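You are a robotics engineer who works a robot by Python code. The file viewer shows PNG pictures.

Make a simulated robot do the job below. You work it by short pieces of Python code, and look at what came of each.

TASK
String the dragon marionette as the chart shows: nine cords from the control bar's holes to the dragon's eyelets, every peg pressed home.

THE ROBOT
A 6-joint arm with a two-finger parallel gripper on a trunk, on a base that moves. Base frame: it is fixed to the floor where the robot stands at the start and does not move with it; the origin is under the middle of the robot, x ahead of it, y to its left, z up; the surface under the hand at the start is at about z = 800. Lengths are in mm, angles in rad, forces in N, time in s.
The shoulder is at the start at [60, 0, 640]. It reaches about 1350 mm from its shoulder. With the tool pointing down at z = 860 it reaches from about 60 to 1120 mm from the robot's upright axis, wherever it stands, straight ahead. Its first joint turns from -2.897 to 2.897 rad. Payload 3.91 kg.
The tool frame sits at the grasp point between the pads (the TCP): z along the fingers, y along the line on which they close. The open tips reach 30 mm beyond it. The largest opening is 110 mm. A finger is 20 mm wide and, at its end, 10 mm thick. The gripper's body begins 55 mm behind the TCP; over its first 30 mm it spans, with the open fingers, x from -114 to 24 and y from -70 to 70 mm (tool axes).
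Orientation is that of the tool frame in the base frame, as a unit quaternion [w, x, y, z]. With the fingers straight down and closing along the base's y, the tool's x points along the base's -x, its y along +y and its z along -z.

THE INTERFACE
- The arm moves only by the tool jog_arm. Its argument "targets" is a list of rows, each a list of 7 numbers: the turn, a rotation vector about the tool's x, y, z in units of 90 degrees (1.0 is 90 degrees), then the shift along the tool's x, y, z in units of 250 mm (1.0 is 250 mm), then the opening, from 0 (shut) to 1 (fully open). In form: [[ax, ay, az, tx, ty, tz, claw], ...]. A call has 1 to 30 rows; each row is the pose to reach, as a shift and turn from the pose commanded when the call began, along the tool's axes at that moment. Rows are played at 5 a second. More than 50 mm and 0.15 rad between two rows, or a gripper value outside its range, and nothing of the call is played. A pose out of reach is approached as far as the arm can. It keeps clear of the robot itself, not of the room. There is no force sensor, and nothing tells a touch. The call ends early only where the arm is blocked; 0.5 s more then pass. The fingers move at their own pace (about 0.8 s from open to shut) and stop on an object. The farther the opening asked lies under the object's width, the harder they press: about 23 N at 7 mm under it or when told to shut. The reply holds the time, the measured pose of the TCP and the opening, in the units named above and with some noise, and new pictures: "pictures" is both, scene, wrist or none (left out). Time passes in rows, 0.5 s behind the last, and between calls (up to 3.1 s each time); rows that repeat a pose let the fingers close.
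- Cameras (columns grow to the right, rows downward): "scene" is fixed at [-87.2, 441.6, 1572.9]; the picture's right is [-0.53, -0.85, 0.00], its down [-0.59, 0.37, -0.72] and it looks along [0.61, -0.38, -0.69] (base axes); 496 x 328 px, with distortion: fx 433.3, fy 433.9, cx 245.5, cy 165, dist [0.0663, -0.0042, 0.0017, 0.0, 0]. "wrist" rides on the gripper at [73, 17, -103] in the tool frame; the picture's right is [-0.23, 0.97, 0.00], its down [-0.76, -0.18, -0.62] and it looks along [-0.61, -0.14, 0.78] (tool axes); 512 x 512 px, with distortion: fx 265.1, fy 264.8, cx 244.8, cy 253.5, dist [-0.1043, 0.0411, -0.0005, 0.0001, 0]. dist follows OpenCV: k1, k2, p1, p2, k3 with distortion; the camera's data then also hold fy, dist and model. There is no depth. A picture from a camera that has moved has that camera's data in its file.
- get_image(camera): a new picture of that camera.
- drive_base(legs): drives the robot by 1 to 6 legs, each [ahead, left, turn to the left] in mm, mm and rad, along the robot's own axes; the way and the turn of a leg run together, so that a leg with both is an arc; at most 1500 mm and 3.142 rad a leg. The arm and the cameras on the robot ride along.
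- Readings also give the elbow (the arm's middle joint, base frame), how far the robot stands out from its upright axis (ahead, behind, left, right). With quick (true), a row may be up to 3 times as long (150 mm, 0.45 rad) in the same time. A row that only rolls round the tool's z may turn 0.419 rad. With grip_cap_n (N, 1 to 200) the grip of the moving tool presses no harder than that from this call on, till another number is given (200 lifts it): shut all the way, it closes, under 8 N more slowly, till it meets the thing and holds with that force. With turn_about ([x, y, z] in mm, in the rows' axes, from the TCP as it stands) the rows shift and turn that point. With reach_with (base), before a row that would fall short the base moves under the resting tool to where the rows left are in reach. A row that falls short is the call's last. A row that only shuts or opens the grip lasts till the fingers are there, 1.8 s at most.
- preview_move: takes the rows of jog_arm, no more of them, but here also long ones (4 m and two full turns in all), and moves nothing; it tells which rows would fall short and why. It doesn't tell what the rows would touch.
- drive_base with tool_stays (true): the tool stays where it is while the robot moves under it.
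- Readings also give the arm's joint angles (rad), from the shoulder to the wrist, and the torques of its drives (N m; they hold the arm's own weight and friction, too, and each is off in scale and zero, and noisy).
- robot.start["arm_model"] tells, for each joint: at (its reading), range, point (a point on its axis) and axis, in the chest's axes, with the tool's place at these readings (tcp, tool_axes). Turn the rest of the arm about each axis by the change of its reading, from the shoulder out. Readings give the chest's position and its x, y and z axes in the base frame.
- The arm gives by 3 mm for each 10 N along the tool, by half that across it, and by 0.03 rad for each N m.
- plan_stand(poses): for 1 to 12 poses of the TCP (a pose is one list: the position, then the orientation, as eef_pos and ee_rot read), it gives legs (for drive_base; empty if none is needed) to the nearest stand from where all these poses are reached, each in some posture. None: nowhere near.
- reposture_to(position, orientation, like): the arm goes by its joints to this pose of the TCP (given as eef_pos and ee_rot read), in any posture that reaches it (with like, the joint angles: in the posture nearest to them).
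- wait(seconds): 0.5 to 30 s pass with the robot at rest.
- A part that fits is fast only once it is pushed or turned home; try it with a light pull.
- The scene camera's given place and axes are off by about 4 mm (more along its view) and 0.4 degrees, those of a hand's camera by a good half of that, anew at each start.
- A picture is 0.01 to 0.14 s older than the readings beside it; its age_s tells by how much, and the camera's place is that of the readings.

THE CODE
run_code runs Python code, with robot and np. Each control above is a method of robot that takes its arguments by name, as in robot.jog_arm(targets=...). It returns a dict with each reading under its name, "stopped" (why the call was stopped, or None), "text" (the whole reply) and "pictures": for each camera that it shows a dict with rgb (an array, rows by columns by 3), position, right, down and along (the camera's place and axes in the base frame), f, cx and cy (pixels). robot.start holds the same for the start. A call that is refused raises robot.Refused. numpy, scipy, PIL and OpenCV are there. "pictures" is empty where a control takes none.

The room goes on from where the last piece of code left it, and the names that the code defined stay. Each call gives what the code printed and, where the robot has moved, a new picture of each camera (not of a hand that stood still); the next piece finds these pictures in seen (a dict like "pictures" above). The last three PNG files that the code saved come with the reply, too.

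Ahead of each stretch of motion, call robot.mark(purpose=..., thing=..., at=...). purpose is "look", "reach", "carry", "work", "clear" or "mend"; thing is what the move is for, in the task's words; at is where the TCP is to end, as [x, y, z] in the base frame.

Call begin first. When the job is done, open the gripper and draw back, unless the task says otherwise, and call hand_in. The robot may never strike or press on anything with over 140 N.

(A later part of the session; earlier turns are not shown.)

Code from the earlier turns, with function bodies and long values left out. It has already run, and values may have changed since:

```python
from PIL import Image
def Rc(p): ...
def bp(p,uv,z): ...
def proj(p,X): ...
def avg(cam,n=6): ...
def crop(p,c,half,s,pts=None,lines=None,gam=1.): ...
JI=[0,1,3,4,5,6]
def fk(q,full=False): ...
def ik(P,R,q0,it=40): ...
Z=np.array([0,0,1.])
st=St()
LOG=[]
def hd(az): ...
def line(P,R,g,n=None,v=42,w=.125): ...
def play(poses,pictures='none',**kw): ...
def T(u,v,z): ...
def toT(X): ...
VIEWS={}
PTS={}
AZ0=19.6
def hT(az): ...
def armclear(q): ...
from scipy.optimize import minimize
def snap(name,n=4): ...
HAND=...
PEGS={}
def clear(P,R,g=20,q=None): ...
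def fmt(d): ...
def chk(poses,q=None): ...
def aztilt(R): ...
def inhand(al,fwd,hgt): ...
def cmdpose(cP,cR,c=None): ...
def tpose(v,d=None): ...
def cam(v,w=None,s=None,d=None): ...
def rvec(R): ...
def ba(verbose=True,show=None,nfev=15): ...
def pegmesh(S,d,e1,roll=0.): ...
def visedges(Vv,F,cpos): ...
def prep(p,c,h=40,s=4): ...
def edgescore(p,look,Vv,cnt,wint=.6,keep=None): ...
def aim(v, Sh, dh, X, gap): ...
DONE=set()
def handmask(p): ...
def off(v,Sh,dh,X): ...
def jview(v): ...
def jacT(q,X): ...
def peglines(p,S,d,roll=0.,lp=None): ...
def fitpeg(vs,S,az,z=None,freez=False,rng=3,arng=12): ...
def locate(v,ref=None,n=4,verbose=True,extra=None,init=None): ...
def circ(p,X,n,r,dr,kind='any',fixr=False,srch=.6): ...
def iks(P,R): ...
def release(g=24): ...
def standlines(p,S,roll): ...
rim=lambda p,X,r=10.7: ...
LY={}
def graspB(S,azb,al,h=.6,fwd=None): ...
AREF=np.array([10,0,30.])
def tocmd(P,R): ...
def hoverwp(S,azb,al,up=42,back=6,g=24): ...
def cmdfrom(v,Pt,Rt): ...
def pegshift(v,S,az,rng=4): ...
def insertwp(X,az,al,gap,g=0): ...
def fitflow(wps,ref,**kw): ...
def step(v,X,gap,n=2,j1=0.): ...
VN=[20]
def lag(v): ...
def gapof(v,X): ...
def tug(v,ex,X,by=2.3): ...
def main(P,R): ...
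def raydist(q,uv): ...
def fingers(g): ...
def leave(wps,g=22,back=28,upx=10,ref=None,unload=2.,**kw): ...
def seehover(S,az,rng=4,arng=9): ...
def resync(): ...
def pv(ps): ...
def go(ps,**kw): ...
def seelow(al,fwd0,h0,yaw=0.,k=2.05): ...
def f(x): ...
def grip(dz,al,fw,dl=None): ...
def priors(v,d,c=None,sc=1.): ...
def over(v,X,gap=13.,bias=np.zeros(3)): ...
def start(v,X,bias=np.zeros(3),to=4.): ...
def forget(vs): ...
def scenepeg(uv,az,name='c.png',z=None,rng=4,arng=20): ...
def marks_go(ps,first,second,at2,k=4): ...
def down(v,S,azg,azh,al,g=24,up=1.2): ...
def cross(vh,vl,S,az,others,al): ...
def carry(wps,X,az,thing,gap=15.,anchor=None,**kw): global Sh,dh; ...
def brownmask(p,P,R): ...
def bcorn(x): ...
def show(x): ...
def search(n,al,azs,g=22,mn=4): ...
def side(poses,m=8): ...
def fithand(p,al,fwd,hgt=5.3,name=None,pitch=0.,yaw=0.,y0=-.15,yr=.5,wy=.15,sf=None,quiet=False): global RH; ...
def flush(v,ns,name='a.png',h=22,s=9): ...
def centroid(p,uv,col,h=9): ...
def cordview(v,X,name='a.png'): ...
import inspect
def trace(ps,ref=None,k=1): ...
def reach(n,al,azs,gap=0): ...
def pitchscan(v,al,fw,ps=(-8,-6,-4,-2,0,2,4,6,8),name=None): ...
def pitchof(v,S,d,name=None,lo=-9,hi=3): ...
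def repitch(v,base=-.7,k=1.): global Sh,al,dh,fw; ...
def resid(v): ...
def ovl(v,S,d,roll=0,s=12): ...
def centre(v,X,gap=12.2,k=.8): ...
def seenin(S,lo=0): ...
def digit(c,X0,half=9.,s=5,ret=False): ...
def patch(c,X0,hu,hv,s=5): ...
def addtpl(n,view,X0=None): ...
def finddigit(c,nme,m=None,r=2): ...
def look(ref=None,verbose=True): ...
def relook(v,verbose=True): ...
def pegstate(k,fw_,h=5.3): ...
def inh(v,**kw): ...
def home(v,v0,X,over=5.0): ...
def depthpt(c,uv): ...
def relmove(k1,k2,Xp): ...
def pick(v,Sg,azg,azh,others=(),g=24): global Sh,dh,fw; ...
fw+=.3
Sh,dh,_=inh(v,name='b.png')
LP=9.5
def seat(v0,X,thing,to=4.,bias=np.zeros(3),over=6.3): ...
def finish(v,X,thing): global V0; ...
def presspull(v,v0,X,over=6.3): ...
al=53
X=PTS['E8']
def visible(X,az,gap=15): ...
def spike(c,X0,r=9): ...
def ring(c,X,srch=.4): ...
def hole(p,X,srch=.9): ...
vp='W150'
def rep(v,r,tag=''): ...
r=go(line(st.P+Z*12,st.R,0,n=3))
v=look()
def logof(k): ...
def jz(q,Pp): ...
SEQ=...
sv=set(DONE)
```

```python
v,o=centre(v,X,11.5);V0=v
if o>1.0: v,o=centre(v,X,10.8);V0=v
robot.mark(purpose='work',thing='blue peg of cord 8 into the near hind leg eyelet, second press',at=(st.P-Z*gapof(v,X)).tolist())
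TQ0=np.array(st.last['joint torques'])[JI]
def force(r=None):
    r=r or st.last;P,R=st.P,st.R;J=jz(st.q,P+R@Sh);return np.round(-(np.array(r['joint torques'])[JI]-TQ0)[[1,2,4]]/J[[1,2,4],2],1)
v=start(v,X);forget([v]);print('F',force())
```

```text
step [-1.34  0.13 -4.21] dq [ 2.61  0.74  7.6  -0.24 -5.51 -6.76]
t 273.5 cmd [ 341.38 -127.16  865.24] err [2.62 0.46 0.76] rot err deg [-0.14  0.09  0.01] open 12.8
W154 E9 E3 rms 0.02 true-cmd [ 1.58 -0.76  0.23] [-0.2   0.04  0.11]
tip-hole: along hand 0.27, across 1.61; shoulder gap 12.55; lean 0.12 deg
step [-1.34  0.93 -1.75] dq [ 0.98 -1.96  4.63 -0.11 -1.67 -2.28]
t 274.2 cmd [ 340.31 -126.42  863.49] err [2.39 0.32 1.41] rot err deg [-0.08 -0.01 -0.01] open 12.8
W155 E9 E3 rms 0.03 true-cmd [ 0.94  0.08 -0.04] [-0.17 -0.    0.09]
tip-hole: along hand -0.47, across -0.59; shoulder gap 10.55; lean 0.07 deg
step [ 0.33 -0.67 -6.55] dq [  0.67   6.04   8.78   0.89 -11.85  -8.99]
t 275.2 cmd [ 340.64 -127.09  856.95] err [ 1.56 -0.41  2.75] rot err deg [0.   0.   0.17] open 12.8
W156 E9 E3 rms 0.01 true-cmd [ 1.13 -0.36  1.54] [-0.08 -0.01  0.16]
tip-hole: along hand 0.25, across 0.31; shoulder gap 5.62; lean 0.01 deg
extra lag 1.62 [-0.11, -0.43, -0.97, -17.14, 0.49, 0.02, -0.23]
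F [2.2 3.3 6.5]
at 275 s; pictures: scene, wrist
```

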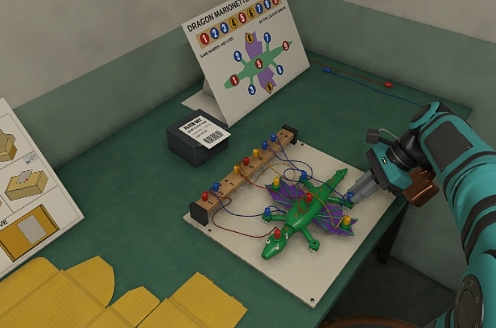

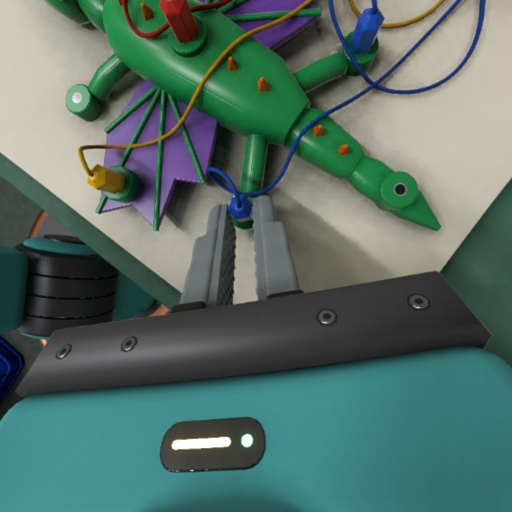

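```python
v,ex=home(v,V0,X,over=7.);forget([v]);print('F',force());vp=v
def pullsteps(vp,X,levels):
    z0=st.P[2]+lag(vp)[2]
    for L_ in levels:
        P=st.P.copy();P[2]=z0+L_;r=play(line(P,st.R,0,n=2));v=look(verbose=False);forget([v]);d=relmove(vp,v,X)[0]
        print('  pull %.1f: rise %.2f abs lag %.2f F'%(L_,d[2],lag(v)[2]),force(),'in hand h %.2f'%((inh(v,quiet=True)[0]-AREF)@inhand(al,0,0)[2]))
        if d[2]>.4: break
    return v,d[2]
v,rise=pullsteps(vp,X,[2.5,4.,5.5])
```

```text
t 276.1 cmd [ 340.64 -127.09  845.95] err [2.76 0.09 5.85] rot err deg [ 0.38 -0.19  0.23] open 12.8
W157 E9 E3 rms 0.01 true-cmd [ 1.05 -0.31  5.6 ] [ 0.18 -0.19  0.22]
tip-hole: along hand -0.01, across 0.21; shoulder gap -1.21; lean 0.32 deg
pressed: extra lag 5.79 [-0.35, 3.21, -1.01, -13.05, -0.81, -1.27, -0.22]
in hand: height 4.30 y -0.12 fwd 14.5 roll -0 size 7.03; score 5.22
F [14.9 12.  24.8]
t 276.9 cmd [ 340.64 -127.09  854.14] err [ 2.96  0.39 -1.94] rot err deg [-0.19  0.31  0.17] open 12.8
  pull 2.5: rise -0.17 abs lag -2.45 F [-8.3 -9.5  0.7] in hand h 4.34
t 277.7 cmd [ 340.64 -127.09  855.64] err [2.06 0.49 1.26] rot err deg [-0.38  0.19  0.11] open 12.8
  pull 4.0: rise 2.19 abs lag -1.51 F [ -6.8  -7.1 -13.6] in hand h 4.37
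at 278 s; pictures: scene, wrist
```

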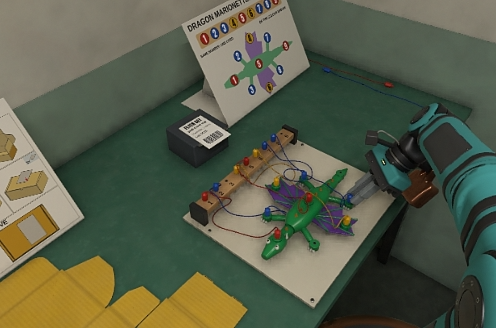

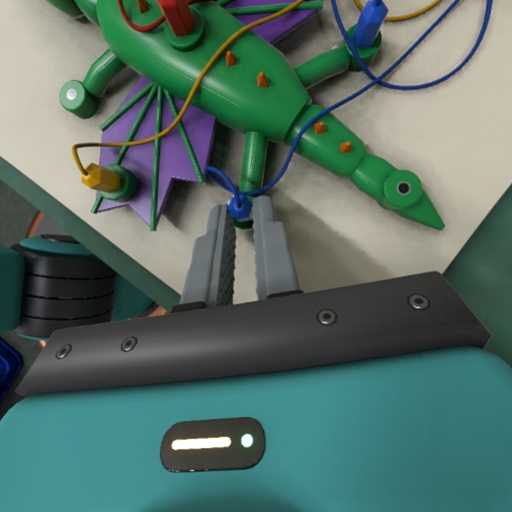

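```python
def fitstand(n,vs,name=None,ret=False):
    Xp=PTS[n];cs=[cam(k) for k in vs];lk=[prep(c,proj(c,Xp+Z*9),h=56) for c in cs]
    def mesh(x): return pegmesh(Xp+Z*x[0]+hT(0)*x[2]+hT(90)*x[3],-Z,hd(x[1]*10))
    def sc(x):
        Vv,F=mesh(x);t=0
        for c,l in zip(cs,lk):
            Wt,gr=edgescore(c,l,Vv,{k:w for k,w in visedges(Vv,F,c['position']).items() if max(k)<18},wint=.5);t-=(Wt*np.sqrt(gr+3)).sum()/Wt.sum()
        return t/len(cs)+1.5*(x[2]**2+x[3]**2)
    gs=sorted([np.array([z,a,0,0.]) for z in np.arange(-2,4.1,1.) for a in np.arange(0,6,.75)],key=sc)[:2]
    b=min([minimize(sc,x0,method='Nelder-Mead',options=dict(xatol=.02,fatol=1e-3,maxfev=200,initial_simplex=[x0]+list(x0+np.eye(4)*.3))) for x0 in gs],key=lambda r:r.fun)
    print(n,vs,'shoulder gap %.2f off %.2f %.2f score %.2f'%(b.x[0],b.x[2],b.x[3],-b.fun));Vv,F=mesh(b.x);ims=[]
    for c in cs[:1]:
        uv=proj(c,Vv);ims.append(np.vstack([crop(c,proj(c,Xp+Z*9),(26,26),6,lines=l,gam=.7)[0] for l in([(uv[a],uv[b_]) for a,b_ in visedges(Vv,F,c['position']) if max(a,b_)<18],None)]))
    return np.hstack(ims)
ims=[fitstand(n,vs) for n,vs in[('H5',['W118','W128']),('H6',['W119','W128']),('H7',['W119','W128']),('E5',['W118','W148']),('E7',['W148','W128'])]]
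Image.fromarray(np.hstack(ims)).save('a.png')
```

```text
H5 ['W118', 'W128'] shoulder gap -0.09 off -0.23 0.11 score 5.55
H6 ['W119', 'W128'] shoulder gap 1.16 off 0.09 0.04 score 5.38
H7 ['W119', 'W128'] shoulder gap -0.26 off 0.02 0.05 score 5.37
E5 ['W118', 'W148'] shoulder gap 0.36 off 0.06 0.16 score 5.86
E7 ['W148', 'W128'] shoulder gap 0.67 off -0.05 0.02 score 5.16
at 278 s; pictures: a.png
```

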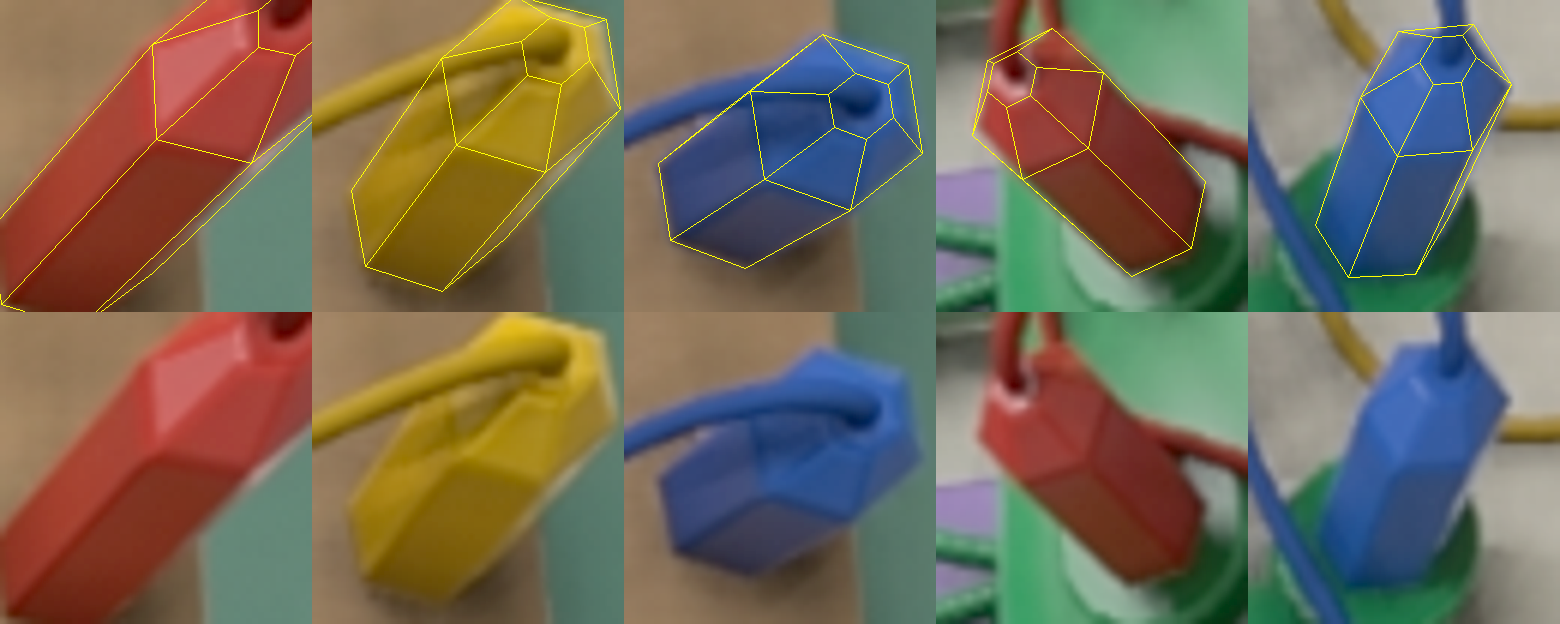

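```python
SEAT={'E4':14,'H4':23,'E1':31,'H1':39,'H5':47,'E5':56,'H2':65,'E2':74,'H6':83,'E6':91,'H7':115,'E7':125,'H8':145}
def fit1(n,k,az0=None,show=False):
    Xp=PTS[n];c=cam(k);l=prep(c,proj(c,Xp+Z*9),h=64)
    mesh=lambda x:pegmesh(Xp+Z*x[0],-Z,hd(x[1]*10))
    def sc(x):
        Vv,F=mesh(x);Wt,gr=edgescore(c,l,Vv,visedges(Vv,F,c['position']),wint=.5);return -(Wt*np.sqrt(gr+3)).sum()/Wt.sum()
    gs=sorted([np.array([z,a]) for z in np.arange(-2,3.1,.5) for a in np.arange(0,6,.6)],key=sc)[0]
    b=minimize(sc,gs,method='Nelder-Mead',options=dict(xatol=.02,fatol=1e-3,maxfev=80,initial_simplex=[gs]+list(gs+np.eye(2)*.3)))
    return b.x[0],(b.x[1]*10)%60,-b.fun
GOOD=[26,34,35,42,43,51,52,60,61,68,69,77,78,86,87,94,110,111,118,119,120,128,133,139,148,153,155]
def measure(n,views=None):
    out=[]
    for i in views or GOOD:
        k='W%d'%i
        if i<SEAT[n]: continue
        c=cam(k);m=handmask(VIEWS[k]);ok=True
        for z in(0,22):
            Xc=(PTS[n]+Z*z-c['position'])@Rc(c)
            if Xc[2]<30 or np.hypot(*Xc[:2])/Xc[2]>1.45: ok=False;break
            uv=proj(c,PTS[n]+Z*z)
            if uv.min()<10 or uv.max()>502 or m[int(uv[1])+8 if uv[1]<500 else 511,int(uv[0])]: ok=False
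        d=PTS[n]-c['position'];an=np.degrees(np.arctan2(np.hypot(*d[:2]),-d[2]))
        if ok and an>24: out.append((i,an)+fit1(n,k))
    print(n,'median %.2f'%(np.median([o[2] for o in out]) if out else 99),' '.join('%d(%.0f°):%.1f'%o[:3] for o in out))
for n in SEAT: measure(n)
```

```text
E4 median 0.19 26(48°):0.3 42(37°):0.8 43(37°):0.8 51(28°):-0.0 52(29°):0.2 60(45°):0.3 61(46°):0.6 68(34°):0.1 69(35°):0.2 77(40°):1.0 78(40°):0.9 94(43°):0.0 110(41°):-0.3 111(43°):-0.1 118(31°):-0.6 119(38°):-0.1 120(32°):-0.4 128(46°):0.9
H4 median -0.43 34(42°):-0.4 35(43°):-0.6 60(32°):0.3 61(33°):0.3 68(46°):0.5 77(33°):-0.5 78(33°):-0.5 94(40°):-0.5 110(38°):-0.3 111(39°):-0.5
E1 median 0.38 51(43°):0.4 52(43°):0.3
H1 median 99.00 
H5 median 0.23 60(40°):-0.1 61(41°):0.1 77(24°):-0.1 94(32°):0.3 110(30°):0.5 111(32°):0.3 118(43°):-0.3 128(39°):0.3 133(40°):0.2 139(35°):0.3
E5 median 0.07 68(36°):-0.3 69(36°):-0.4 77(55°):-0.0 78(55°):-0.0 86(31°):0.7 87(32°):0.7 94(56°):0.2 110(55°):-0.0 111(56°):0.2 118(42°):0.2 119(50°):-0.2 120(42°):0.1 153(41°):0.6
H2 median 99.00 
E2 median 0.47 77(48°):0.6 78(48°):0.0 110(49°):0.5
H6 median 1.21 118(38°):1.0 119(35°):1.2 128(31°):1.4 133(32°):1.4 139(27°):1.2
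E6 median -0.68 148(34°):-0.9 153(34°):-0.5 155(35°):-0.7
H7 median -0.20 119(29°):-0.2
E7 median 0.93 128(40°):1.3 133(42°):1.3 139(38°):1.4 148(37°):0.5 153(37°):0.3 155(38°):0.6
H8 median 99.00
at 278 s; pictures: none, as the robot has not moved
```

```python
robot.mark(purpose='work',thing='blue peg of cord 8, pressed home hard in the near hind leg eyelet',at=(st.P-Z*3).tolist())
P=st.P.copy();P[2]=845.95-3.2
r=play(line(P,st.R,0,n=3)+[(P,st.R,0)]);v=look();forget([v]);off(v,Sh,dh,X);print('abs lag %.2f'%lag(v)[2],'F',force(),'moved since first seat',relmove(vp,v,X)[0]);inh(v,name='b.png');vp2=v
```

```text
t 278.9 cmd [ 340.64 -127.09  842.75] err [0.96 0.59 7.45] rot err deg [ 0.55 -0.38  0.16] open 12.8
W160 E9 E3 rms 0.03 true-cmd [ 0.69 -0.28  6.45] [ 0.48 -0.48  0.  ]
tip-hole: along hand -0.18, across 0.05; shoulder gap -3.41; lean 0.74 deg
abs lag 6.69 F [16.9 19.7 21.5] moved since first seat [-0.11  0.13 -2.08]
in hand: height 3.79 y -0.36 fwd 14.5 roll -2 size 7.10; score 5.17
at 279 s; pictures: scene, wrist, b.png
```

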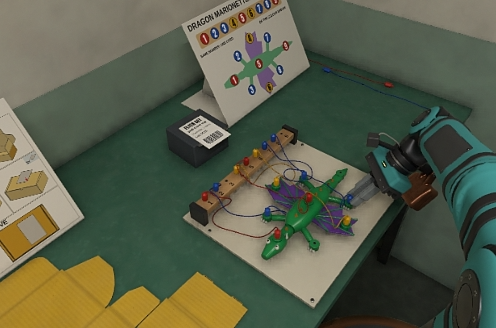

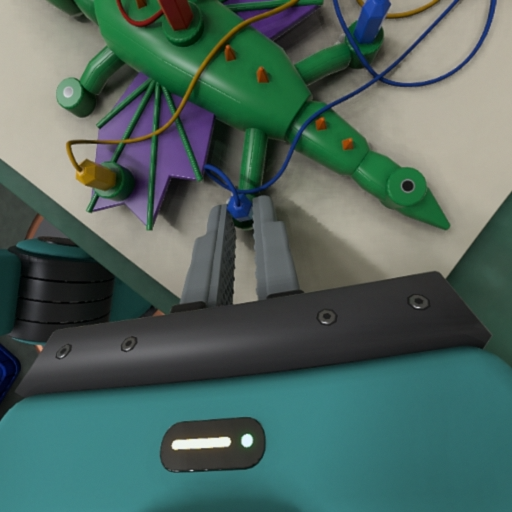

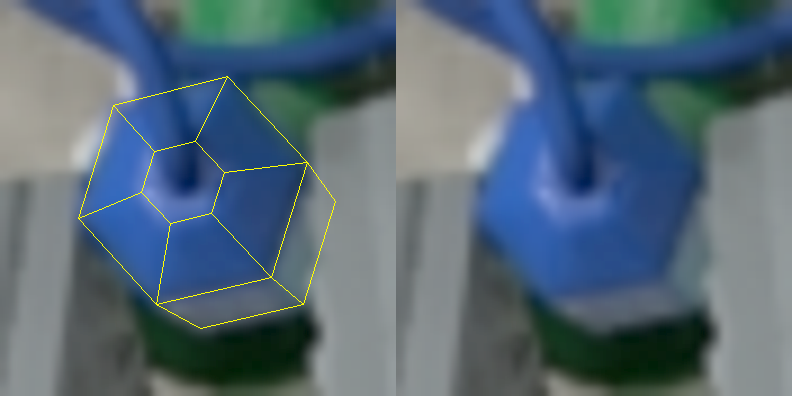

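```python
fw=fw-1.2-2.1;Sh,dh,_=fithand(VIEWS[v],al,fw,hgt=4.4,name='b.png');off(v,Sh,dh,X)
robot.mark(purpose='work',thing='blue peg of cord 8: lift it clear and press it home again in the near hind leg eyelet',at=(st.P+Z*6).tolist())
P0_=st.P+Z*6.5
r=go([(P0_+Z*z,st.R,0) for z in(0,7,14,11.5)]);v=look();off(v,Sh,dh,X);inh(v,name='b.png');pitchof(v,Sh,dh)
def seat(v0,X,thing,to=4.,bias=np.zeros(3),over=6.3):
    robot.mark(purpose='work',thing=thing,at=(st.P-Z*gapof(v0,X)).tolist())
    v=start(v0,X,bias,to);ex=(lag(v)-lag(v0))[2];P,R=tpose(v);o=np.hypot(*(P+R@(Sh+dh*LP)-X)[:2])
    S1=inh(v0,quiet=True)[0];S2,_,im=inh(v,name='b.png')
    if ex>2.8 or o>1.3 or gapof(v,X)>6.8 or np.linalg.norm(S2-S1)>1.: print('NOT IN?');return v,False
    return presspull(v,v0,X,over)
def presspull(v,v0,X,over=6.3,by=1.6):
    v,ex=home(v,v0,X,over=over);forget([v])
    if not(ex>3.3 and gapof(v,X)<2.): print('NOT HOME?');return v,False
    vp=v;v=tug(v,ex,X,by);forget([v]);rise=relmove(vp,v,X)[0][2];print('lag in pull %.2f; dense rise %.2f'%((lag(v)-lag(v0))[2],rise))
    if rise>.15: print('PULL FREED IT')
    return v,rise<=.15
def finish(v,X,thing,over=6.3):
    global V0
    P,R=tpose(v);o=np.hypot(*(P+R@(Sh+dh*LP)-X)[:2]);moved=0
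    if o>.9 or gapof(v,X)>16:
        va=v;v,o=centre(v,X,12.);moved=np.hypot(*(lag(v)-lag(va))[:2])
    if o>1.2 or moved>1.1: v,o=centre(v,X,11.)
    if o>1.4: print('NOT CENTRED');return v,False
    V0=v;n1=VN[0];v,ok=seat(v,X,thing,over=over);forget(['W%d'%i for i in range(n1,VN[0])]);print('seated' if ok else 'CHECK');return v,ok
v,ok=finish(v,X,'blue peg of cord 8 into the near hind leg eyelet',over=5.2)
```

```text
in hand: height 4.36 y 0.06 fwd 11.2 roll -2 size 6.95; score 5.21
tip-hole: along hand -0.23, across 0.02; shoulder gap -0.11; lean 0.74 deg
t 280.1 cmd [ 340.64 -127.09  860.75] err [0.36 0.59 1.05] rot err deg [-0.02 -0.1  -0.03] open 12.8
W161 E9 E3 rms 0.01 true-cmd [ 0.16 -0.04  0.17] [-0.06 -0.04 -0.  ]
tip-hole: along hand 0.25, across -0.66; shoulder gap 11.36; lean 0.04 deg
in hand: height 4.41 y 0.08 fwd 11.2 roll -1 size 6.89; score 5.17
W161 pitch -1.2 [ 1.  1.  2.  2.  4. 12. 24. 35. 38. 26. 10.  3.  6.]
step [ 0.71 -0.05 -7.36] dq [ -1.43   6.36  10.15   1.75 -14.35  -8.37]
t 281.1 cmd [ 341.35 -127.14  853.39] err [ 0.95 -1.06  4.21] rot err deg [ 0.15 -0.16  0.04] open 12.8
W162 E9 E3 rms 0.01 true-cmd [0.08 0.04 2.67] [ 0.03 -0.18  0.03]
tip-hole: along hand -0.14, across -0.07; shoulder gap 6.56; lean 0.21 deg
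extra lag 2.56 [-1.2, -0.22, -1.29, -17.04, 0.33, 0.15, -0.25]
in hand: height 4.32 y 0.10 fwd 11.2 roll -3 size 6.90; score 4.89
t 282.0 cmd [ 341.35 -127.14  844.19] err [0.85 0.84 5.81] rot err deg [ 0.5  -0.24  0.03] open 12.8
W163 E9 E3 rms 0.01 true-cmd [ 0.16 -0.19  4.8 ] [ 0.35 -0.26 -0.01]
tip-hole: along hand -0.19, across 0.07; shoulder gap -0.39; lean 0.51 deg
pressed: extra lag 4.81 [-1.04, 1.87, -1.25, -11.37, -0.73, 0.16, -0.34]
in hand: height 4.40 y 0.03 fwd 11.2 roll -1 size 6.96; score 5.19
t 282.6 cmd [ 341.35 -127.14  850.6 ] err [ 1.15  0.94 -0.4 ] rot err deg [ 0.09 -0.07  0.06] open 12.8
W164 E9 E3 rms 0.01 true-cmd [ 0.16  0.09 -1.18] [ 0.01 -0.04  0.05]
pull: hand rose 0.28 of 1.6 [-0.96, -1.84, -0.77, -20.47, 0.81, 0.4, -0.3]
lag in pull -1.32; dense rise 0.02
seated
at 283 s; pictures: scene, wrist, b.png
```

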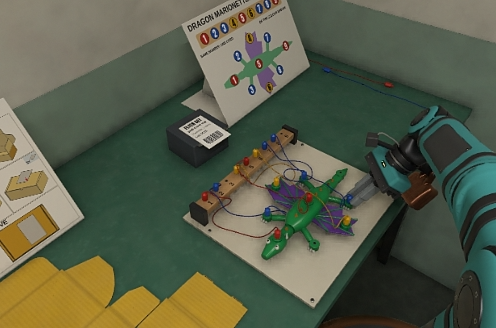

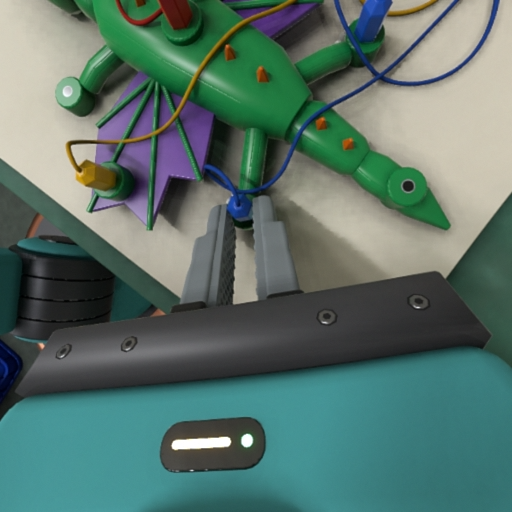

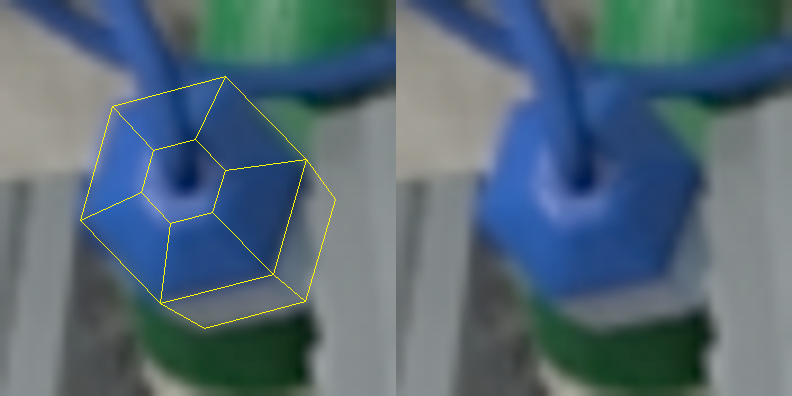

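```python
DONE.add('E8'); PEGS['e8']=(295.3,-219,843,7);SEAT['E8']=165
Sn=avg('scene',12);cs=cam(Sn)
def wl(c,v_,z,us=range(200,931,10)):
    pts=[proj(c,T(u,v_,z)) for u in us if ((T(u,v_,z)-c['position'])@Rc(c))[2]>60 and np.hypot(*((T(u,v_,z)-c['position'])@Rc(c))[:2])/((T(u,v_,z)-c['position'])@Rc(c))[2]<1.5];return list(zip(pts,pts[1:]))
Image.fromarray(crop(cs,(390,75),(105,70),7,lines=wl(cs,-790,800),gam=.6)[0]).save('a.png')
c=cam('W74');Image.fromarray(crop(c,(120,220),(120,80),6,lines=wl(c,-790,800),gam=.5)[0]).save('b.png')
c=cam('W83');Image.fromarray(crop(c,(380,190),(130,80),6,lines=wl(c,-790,800),gam=.5)[0]).save('c.png')
```

```text
at 283 s; pictures: a.png, b.png, c.png
```

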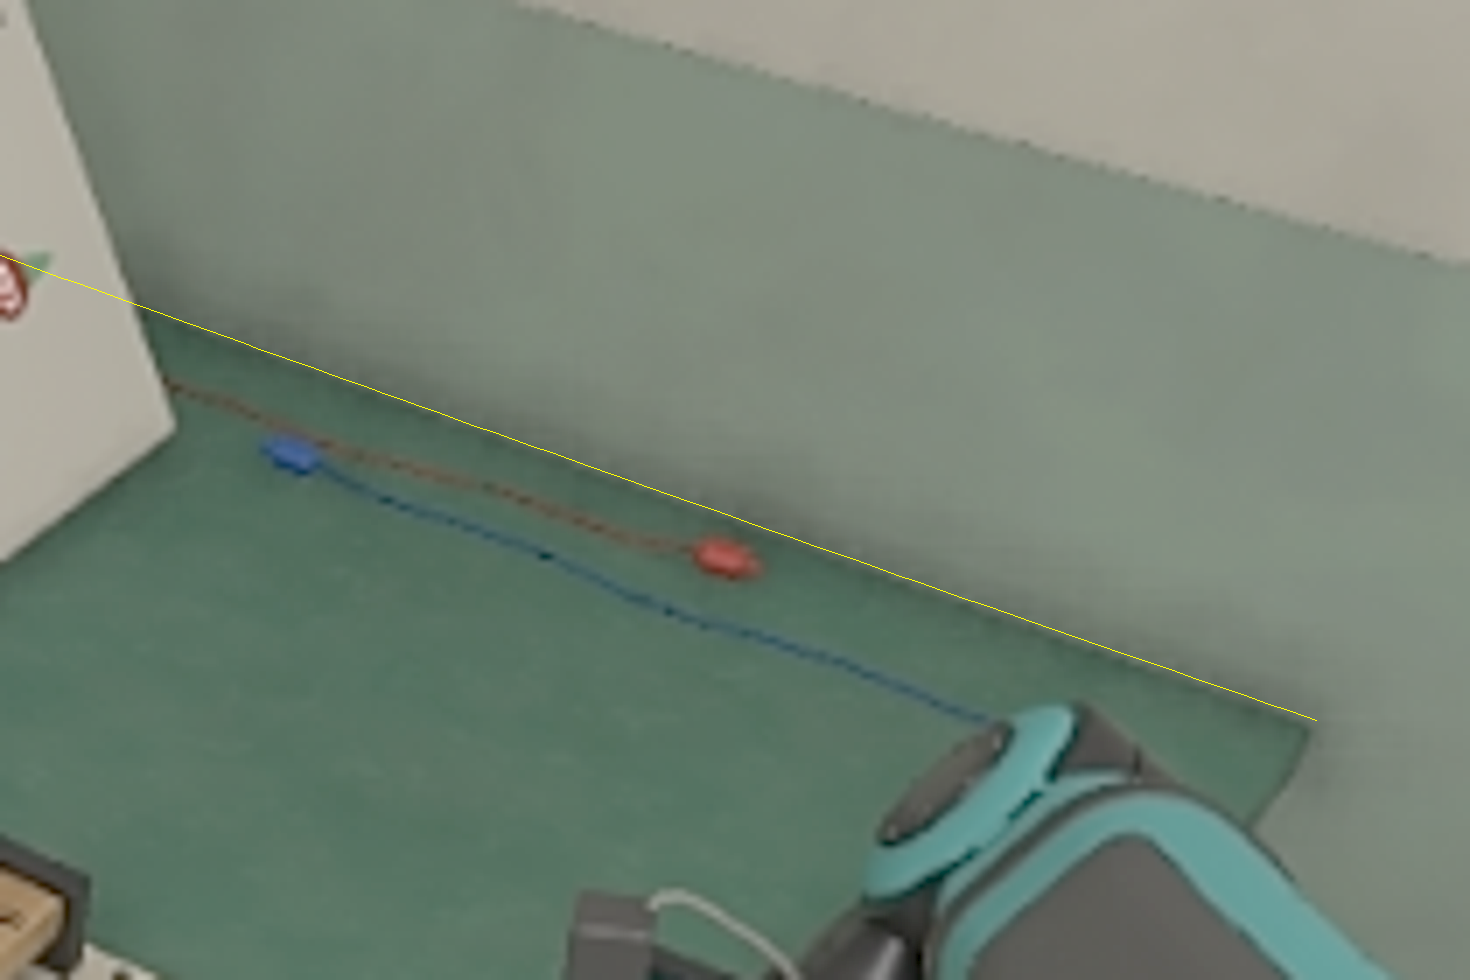

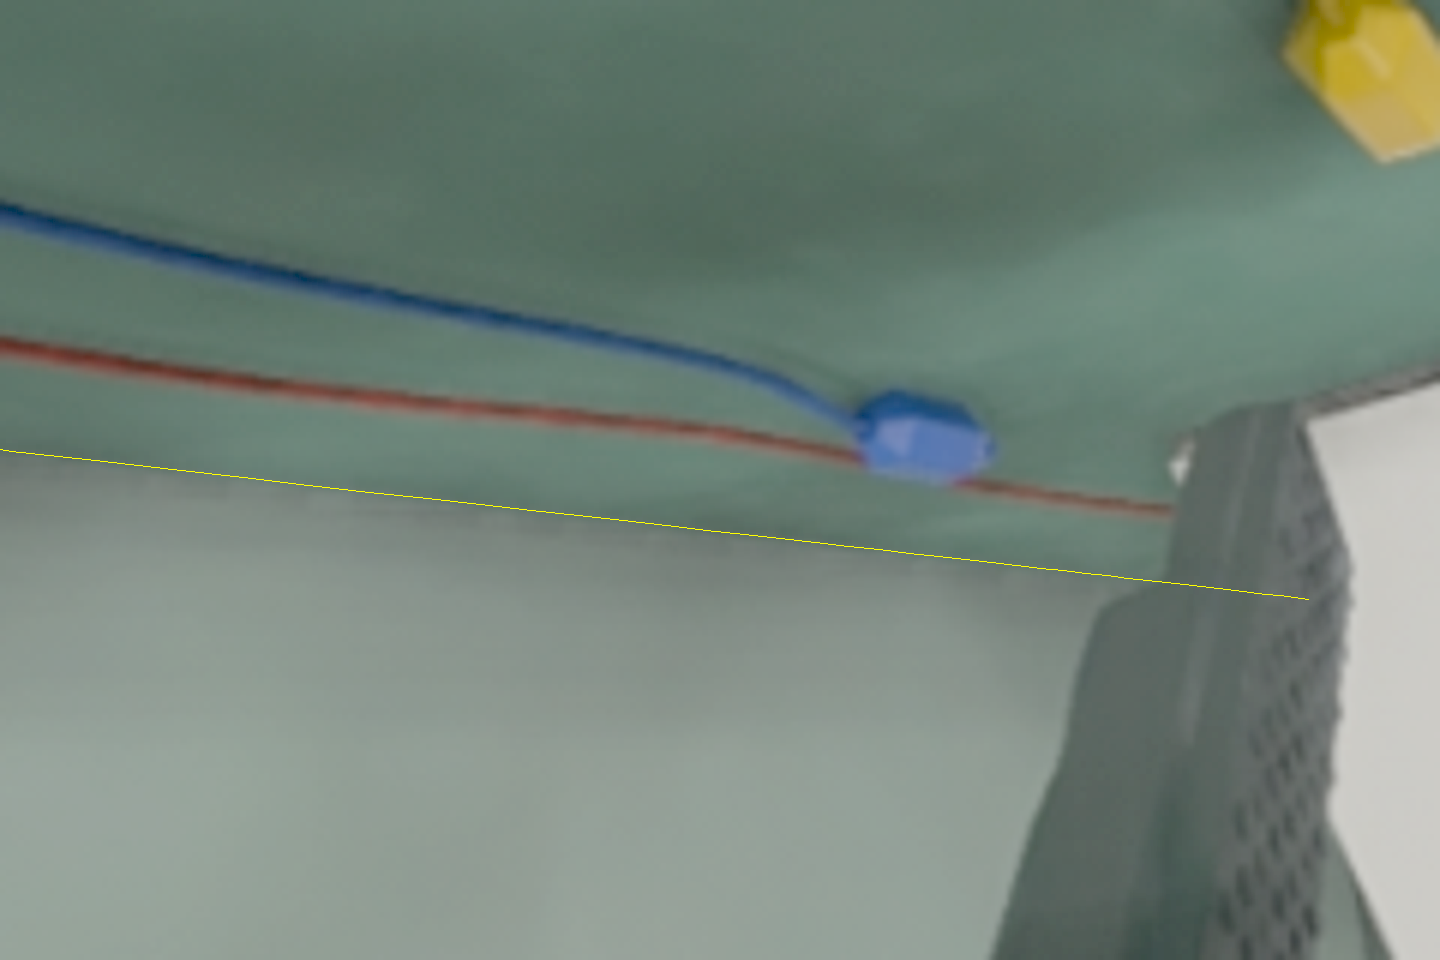

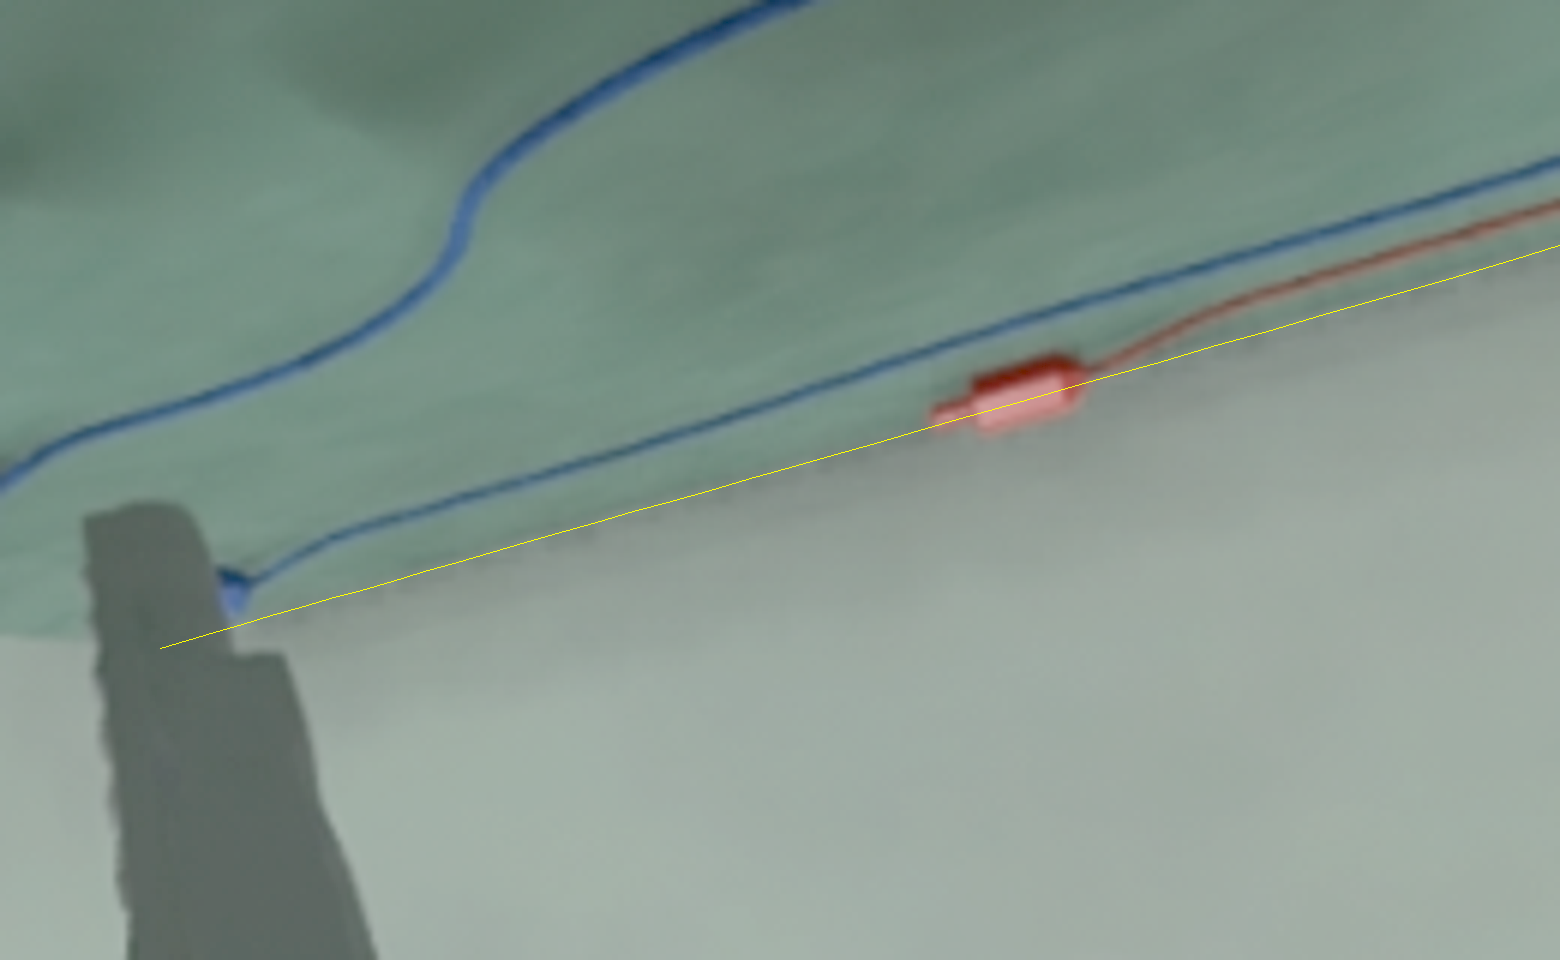

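```python
def wallc(P,R,q,W=-785):
    out={n:round(toT(P+X_@R.T)[:,1].min()-W) for n,X_ in HAND.items()}
    pts=fk(q,True)[2];out['wrist']=round(min(toT(p)[1] for p in pts[4:])-W);return out
print({n:(X_.min(0),X_.max(0)) for n,X_ in HAND.items()})
Sg,azg=LY['b3f'];print(toT(Sg),azg-AZ0)
for a in (3,-3,-7,-12):
    P,R=graspB(Sg,a+AZ0,53);m=main(P,R);q=np.zeros(7);q[JI]=m[0];print(a,m,'ua %.0f'%armclear(q),fmt(clear(P,R,24,q)),wallc(P,R,q))
S9,a9=LY['r3n']
for al_ in(48,53):
  for a in (-160,-155,-150,-140,-120,-90):
    P,R=graspB(S9,a+AZ0,al_);m=main(P,R)
    if m is None: print(a,None);continue
    q=np.zeros(7);q[JI]=m[0];print(al_,a,m,'ua %.0f'%armclear(q),wallc(P,R,q))
```

```text
{'body': (array([ -25.,  -52., -108.]), array([ 25.,  52., -50.])), 'box': (array([ -47.,  -22., -110.]), array([-25.,  22., -60.])), 'brown': (array([-125.8,  -42. , -135. ]), array([-45.,  24., -40.])), 'cam': (array([  61.26,    3.81, -127.89]), array([100.78,  35.13, -92.6 ])), 'flange': (array([ -41.58,  -41.84, -150.  ]), array([  42.  ,   41.89, -108.  ])), 'stalk': (array([  30.,    7., -142.]), array([  73.74,   17.77, -112.86]))}
[ 651.72 -708.31  805.9 ] 2.976520994078946
3 (array([ 0.71,  0.45,  1.59,  1.09,  0.94, -1.72]), 0.97) ua 93 body 37 box 83 brown 115 cam 14 flange 58 stalk 36 fing 0 arm 88 {'body': 18, 'box': 49, 'brown': 31, 'cam': 72, 'flange': 27, 'stalk': 75, 'wrist': 66}
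-3 (array([ 0.7 ,  0.42,  1.64,  1.11,  0.84, -1.68]), 0.93) ua 95 body 37 box 83 brown 115 cam 14 flange 58 stalk 36 fing 0 arm 88 {'body': 28, 'box': 57, 'brown': 34, 'cam': 89, 'flange': 41, 'stalk': 92, 'wrist': 84}
-7 (array([ 0.69,  0.4 ,  1.66,  1.13,  0.77, -1.65]), 0.9) ua 97 body 37 box 83 brown 115 cam 14 flange 58 stalk 36 fing 0 arm 88 {'body': 32, 'box': 61, 'brown': 34, 'cam': 100, 'flange': 50, 'stalk': 104, 'wrist': 94}
-12 (array([ 0.67,  0.38,  1.7 ,  1.15,  0.68, -1.6 ]), 0.87) ua 98 body 37 box 83 brown 115 cam 14 flange 58 stalk 36 fing 0 arm 88 {'body': 38, 'box': 66, 'brown': 35, 'cam': 113, 'flange': 60, 'stalk': 118, 'wrist': 106}
48 -160 (array([ 0.54,  0.53,  1.43, -0.78,  1.55,  2.08]), 0.46) ua 65 {'body': 7, 'box': 32, 'brown': 10, 'cam': 61, 'flange': 35, 'stalk': 77, 'wrist': 83}
48 -155 (array([ 0.53,  0.51,  1.47, -0.8 ,  1.48,  2.04]), 0.52) ua 68 {'body': 13, 'box': 37, 'brown': 9, 'cam': 74, 'flange': 45, 'stalk': 91, 'wrist': 94}
48 -150 (array([ 0.53,  0.48,  1.51, -0.83,  1.42,  2.  ]), 0.59) ua 72 {'body': 19, 'box': 41, 'brown': 9, 'cam': 87, 'flange': 55, 'stalk': 105, 'wrist': 104}
48 -140 (array([ 0.52,  0.43,  1.59, -0.89,  1.28,  1.92]), 0.73) ua 80 {'body': 31, 'box': 50, 'brown': 9, 'cam': 112, 'flange': 73, 'stalk': 130, 'wrist': 123}
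48 -120 (array([ 0.54,  0.33,  1.74, -0.98,  0.99,  1.75]), 0.83) ua 95 {'body': 57, 'box': 65, 'brown': 12, 'cam': 155, 'flange': 102, 'stalk': 170, 'wrist': 152}
48 -90 (array([ 0.62,  0.22,  1.9 , -1.03,  0.52,  1.4 ]), 0.66) ua 114 {'body': 90, 'box': 82, 'brown': 22, 'cam': 190, 'flange': 122, 'stalk': 195, 'wrist': 170}
53 -160 (array([ 0.52,  0.55,  1.43, -0.85,  1.59,  2.1 ]), 0.42) ua 61 {'body': 8, 'box': 35, 'brown': 14, 'cam': 61, 'flange': 38, 'stalk': 78, 'wrist': 86}
53 -155 (array([ 0.52,  0.52,  1.47, -0.88,  1.52,  2.07]), 0.49) ua 65 {'body': 15, 'box': 40, 'brown': 14, 'cam': 74, 'flange': 48, 'stalk': 92, 'wrist': 97}
53 -150 (array([ 0.51,  0.49,  1.52, -0.91,  1.45,  2.04]), 0.55) ua 69 {'body': 21, 'box': 45, 'brown': 15, 'cam': 88, 'flange': 59, 'stalk': 106, 'wrist': 108}
53 -140 (array([ 0.51,  0.44,  1.61, -0.97,  1.31,  1.97]), 0.7) ua 77 {'body': 35, 'box': 54, 'brown': 16, 'cam': 113, 'flange': 78, 'stalk': 131, 'wrist': 128}
53 -120 (array([ 0.52,  0.33,  1.76, -1.1 ,  1.01,  1.84]), 0.8) ua 94 {'body': 61, 'box': 72, 'brown': 22, 'cam': 156, 'flange': 110, 'stalk': 173, 'wrist': 159}
53 -90 (array([ 0.61,  0.21,  1.94, -1.26,  0.51,  1.63]), 0.63) ua 114 {'body': 95, 'box': 90, 'brown': 33, 'cam': 192, 'flange': 131, 'stalk': 202, 'wrist': 178}
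at 283 s; pictures: none, as the robot has not moved
```

```python
al=53;azh=-3+AZ0
hw=hoverwp(Sg,azh,al,g=26)
ps=leave([(320,-320,950,-112,-24,24),(510,-580,945,-45,20,26),hw],back=28,upx=12,unload=1.2);print(chk(ps[2:]),fmt(side(ps[2:],15)))
q=st.q;wc=[]
for P,R,g in ps: q,e=ik(P,R,q);wc.append((min(wallc(P,R,q).values()),round(q[5],2)))
print(wc);assert min(w for w,_ in wc)>20
r=marks_go(ps,'the blue peg in the near hind leg','first peg of blue cord 3',graspB(Sg,azh,al)[0])
v,Sg,azg=seehover(Sg,azg,rng=5,arng=8)
```

```text
n 26 q [ 0.7   0.39  1.61  1.06  0.87 -1.61] margin 0.18 upperarm 100 maxdq 0.23 | body 78 box 76 brown 26 cam 55 flange 99 stalk 77 fing 0 arm 129 body 78 box 76 brown 19 cam 55 flange 99 stalk 77
[(420, np.float64(1.42)), (420, np.float64(1.42)), (416, np.float64(1.46)), (403, np.float64(1.52)), (374, np.float64(1.57)), (344, np.float64(1.6)), (317, np.float64(1.63)), (293, np.float64(1.63)), (270, np.float64(1.61)), (249, np.float64(1.59)), (231, np.float64(1.56)), (214, np.float64(1.52)), (195, np.float64(1.48)), (178, np.float64(1.42)), (163, np.float64(1.36)), (150, np.float64(1.3)), (139, np.float64(1.23)), (126, np.float64(1.15)), (115, np.float64(1.08)), (105, np.float64(1.0)), (96, np.float64(0.93)), (87, np.float64(0.86)), (78, np.float64(0.81)), (69, np.float64(0.77)), (59, np.float64(0.77)), (49, np.float64(0.8)), (35, np.float64(0.84)), (28, np.float64(0.87))]
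t 288.9 cmd [ 814.   -460.12  867.57] err [-0.8  -0.28  1.33] rot err deg [ 0.07 -0.33  0.12] open 24.7
W165 peg [ 649.56 -706.71  805.9 ] az 0.3 shift [-2.16  1.6   0.  ]
at 289 s; pictures: scene, wrist, b.png
```

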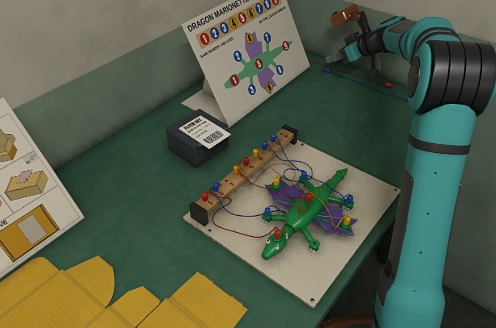

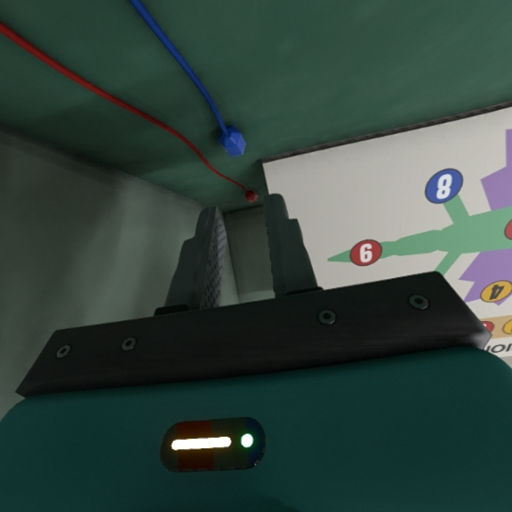

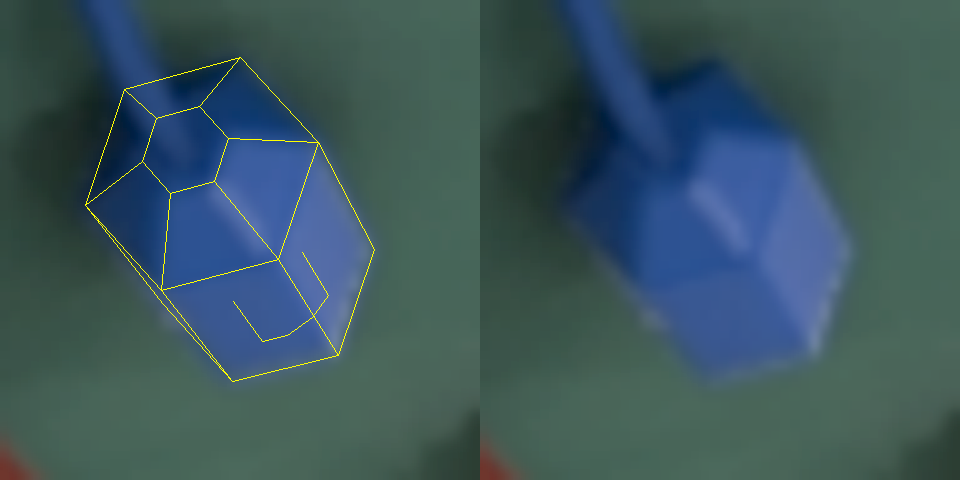

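```python
c=cam(v);red=[toT(bp(c,np.array(p,float),801.5)) for p in[(100,92),(140,113),(172,130),(195,150)]];print(np.round(red))
assert all(r_[1]<-706.7-24 for r_ in red[:3])
ok=pick(v,Sg,azg,azh,g=22);print(ok,st.last['opening'],Sh,dh,fw)
if ok: pitchof('W%d'%(VN[0]-1),Sh,dh,name='a.png',lo=-6)
```

```text
[[ 574. -742.  802.]
 [ 594. -738.  802.]
 [ 617. -733.  802.]
 [ 650. -733.  802.]]
n 4 q [ 0.7   0.41  1.64  1.11  0.84 -1.67] margin 0.92 upperarm 96 maxdq 0.02 | body 37 box 83 brown 115 cam 15 flange 59 stalk 36 fing 0 arm 89
t 290.9 cmd [ 818.17 -457.98  826.63] err [ 1.43 -0.82  0.67] rot err deg [-0.17 -0.17 -0.02] open 21.8
in hand: height 4.66 y 1.36 fwd 14.4 roll 0 size 6.87; score 5.64
hand higher than planned by -0.68; fwd est 13.0; mid y 0.65
t 291.8 cmd [ 818.17 -457.98  826.32] err [1.43 0.78 0.08] rot err deg [-0.01 -0.15  0.18] open 12.6
in hand: height 4.84 y -0.09 fwd 14.1 roll 1 size 6.75; score 4.92
True 12.6 [-2.34 -0.09 38.34] [-0.6  0.   0.8] 14.08636303531579
W167 pitch -2.2 [ 4.  5. 13. 20. 21. 17. 10.  3.  2.  4.]
at 292 s; pictures: scene, wrist, c.png, b.png, a.png
```

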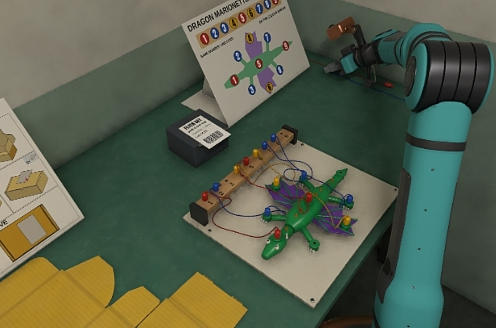

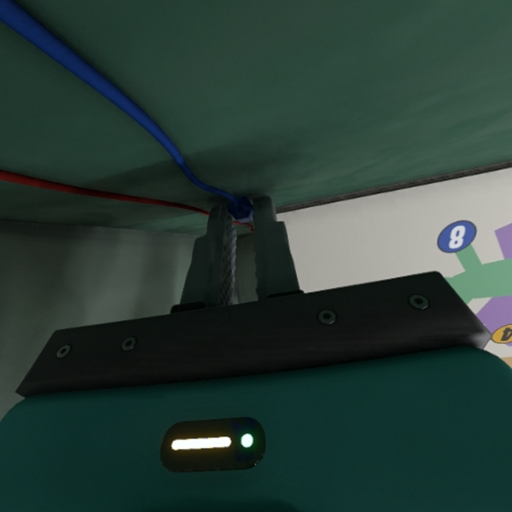

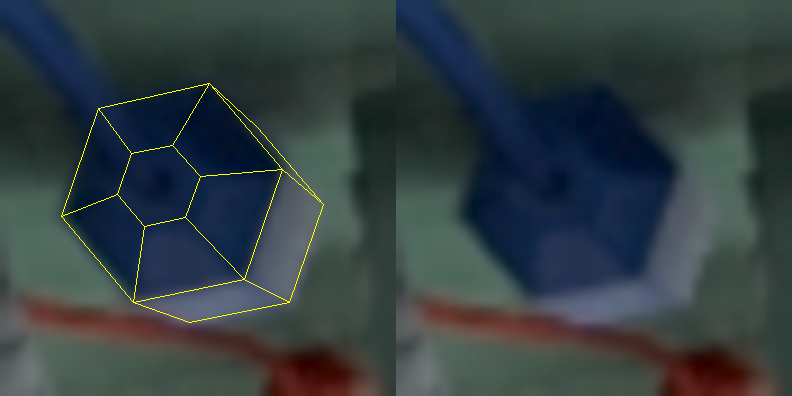

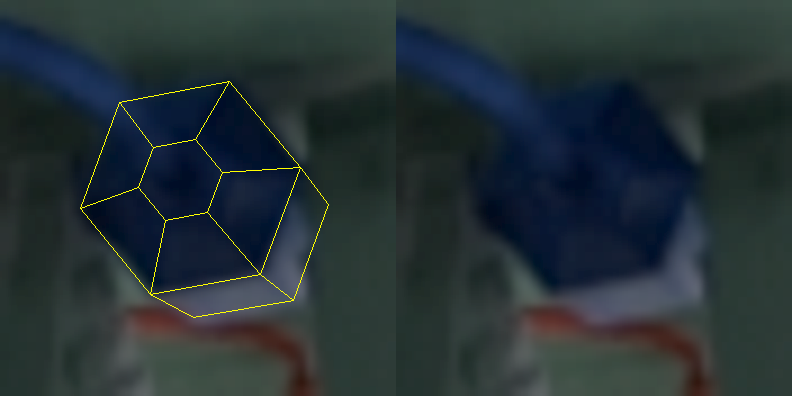

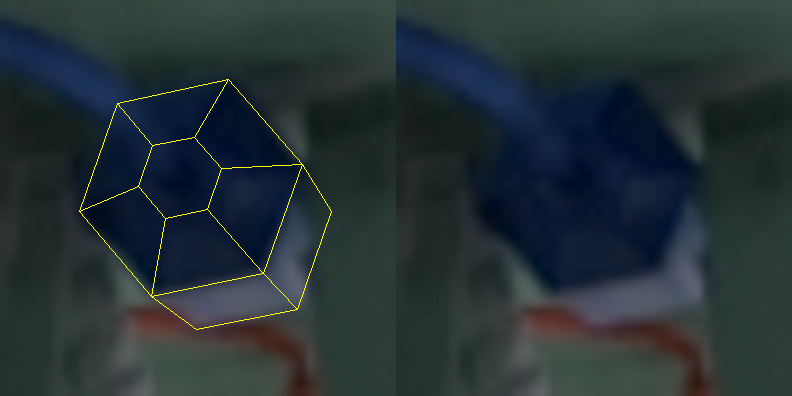

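```python
X=PTS['E3']
wps=[(632,-695,860,-1,46,0),(480,-490,945,30,18,0),(335,-270,950,72,-14,0),(300,-120,915,100,-33,0),(296,-76,868,105,-37,0)]
ps=fitflow(wps+[insertwp(X,105,al,15)],Sh);print(chk(ps),fmt(side(ps)));trace(ps);print(pv(ps))
print(visible(X,105))
```

```text
n 25 q [-0.75 -0.64  2.5  -0.65  1.43 -1.28] margin 0.06 upperarm 97 maxdq 0.20 | body 54 box 80 brown 30 cam 34 flange 77 stalk 56 fing 14 arm 109 body 48 box 80 brown 27 cam 34 flange 77 stalk 56
[ 646. -706.  820.] [-3. 51.] [ 0.7   0.4   1.62  1.04  0.85 -1.61] 
[ 637. -699.  849.] [-2. 48.] [ 0.69  0.38  1.58  0.92  0.9  -1.5 ] 
[ 618. -681.  877.] [ 1. 42.] [ 0.69  0.34  1.55  0.78  0.99 -1.41] 
[ 596. -654.  897.] [ 5. 38.] [ 0.69  0.3   1.55  0.68  1.07 -1.39] 
[ 574. -624.  912.] [ 9. 34.] [ 0.68  0.25  1.57  0.6   1.15 -1.4 ] 
[ 551. -592.  924.] [14. 30.] [ 0.67  0.21  1.59  0.54  1.22 -1.42] 
[ 528. -560.  934.] [19. 27.] [ 0.66  0.16  1.62  0.47  1.28 -1.45] 
[ 506. -527.  941.] [24. 23.] [ 0.65  0.11  1.66  0.4   1.33 -1.5 ] 
[ 483. -494.  945.] [29. 19.] [ 0.62  0.06  1.7   0.33  1.37 -1.54] 
[ 460. -463.  946.] [35. 14.] [ 0.59  0.    1.75  0.25  1.39 -1.59] 
[ 438. -433.  947.] [40. 10.] [ 0.56 -0.05  1.79  0.17  1.41 -1.63] 
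[ 416. -405.  948.] [46.  5.] [ 0.53 -0.11  1.85  0.1   1.41 -1.68] 
[ 395. -376.  949.] [51.  1.] [ 0.49 -0.17  1.9   0.02  1.42 -1.73] 
[ 375. -348.  949.] [57. -3.] [ 0.44 -0.23  1.95 -0.05  1.41 -1.76] 
[ 358. -320.  950.] [62. -7.] [ 0.38 -0.3   2.01 -0.12  1.4  -1.79] 
[ 343. -291.  950.] [ 68. -11.] [ 0.31 -0.36  2.06 -0.19  1.4  -1.81] 
[ 332. -261.  950.] [ 74. -15.] [ 0.22 -0.43  2.11 -0.26  1.39 -1.81] 
[ 323. -232.  947.] [ 79. -19.] [ 0.11 -0.49  2.16 -0.33  1.39 -1.79] 
[ 316. -203.  942.] [ 85. -23.] [-0.01 -0.54  2.21 -0.4   1.39 -1.76] 
[ 309. -173.  935.] [ 91. -27.] [-0.16 -0.6   2.26 -0.47  1.4  -1.71] 
[ 303. -141.  924.] [ 97. -31.] [-0.34 -0.64  2.31 -0.54  1.42 -1.63] 
[ 299. -109.  908.] [101. -34.] [-0.53 -0.66  2.37 -0.6   1.46 -1.5 ] 
[297. -83. 882.] [105. -37.] [-0.69 -0.66  2.42 -0.64  1.48 -1.38] 
[296. -73. 851.] [105. -37.] [-0.74 -0.65  2.48 -0.64  1.45 -1.31] 
[295. -71. 835.] [105. -37.] [-0.75 -0.64  2.5  -0.65  1.43 -1.28] 
every row is in reach
[]
at 292 s; pictures: scene, wrist
```

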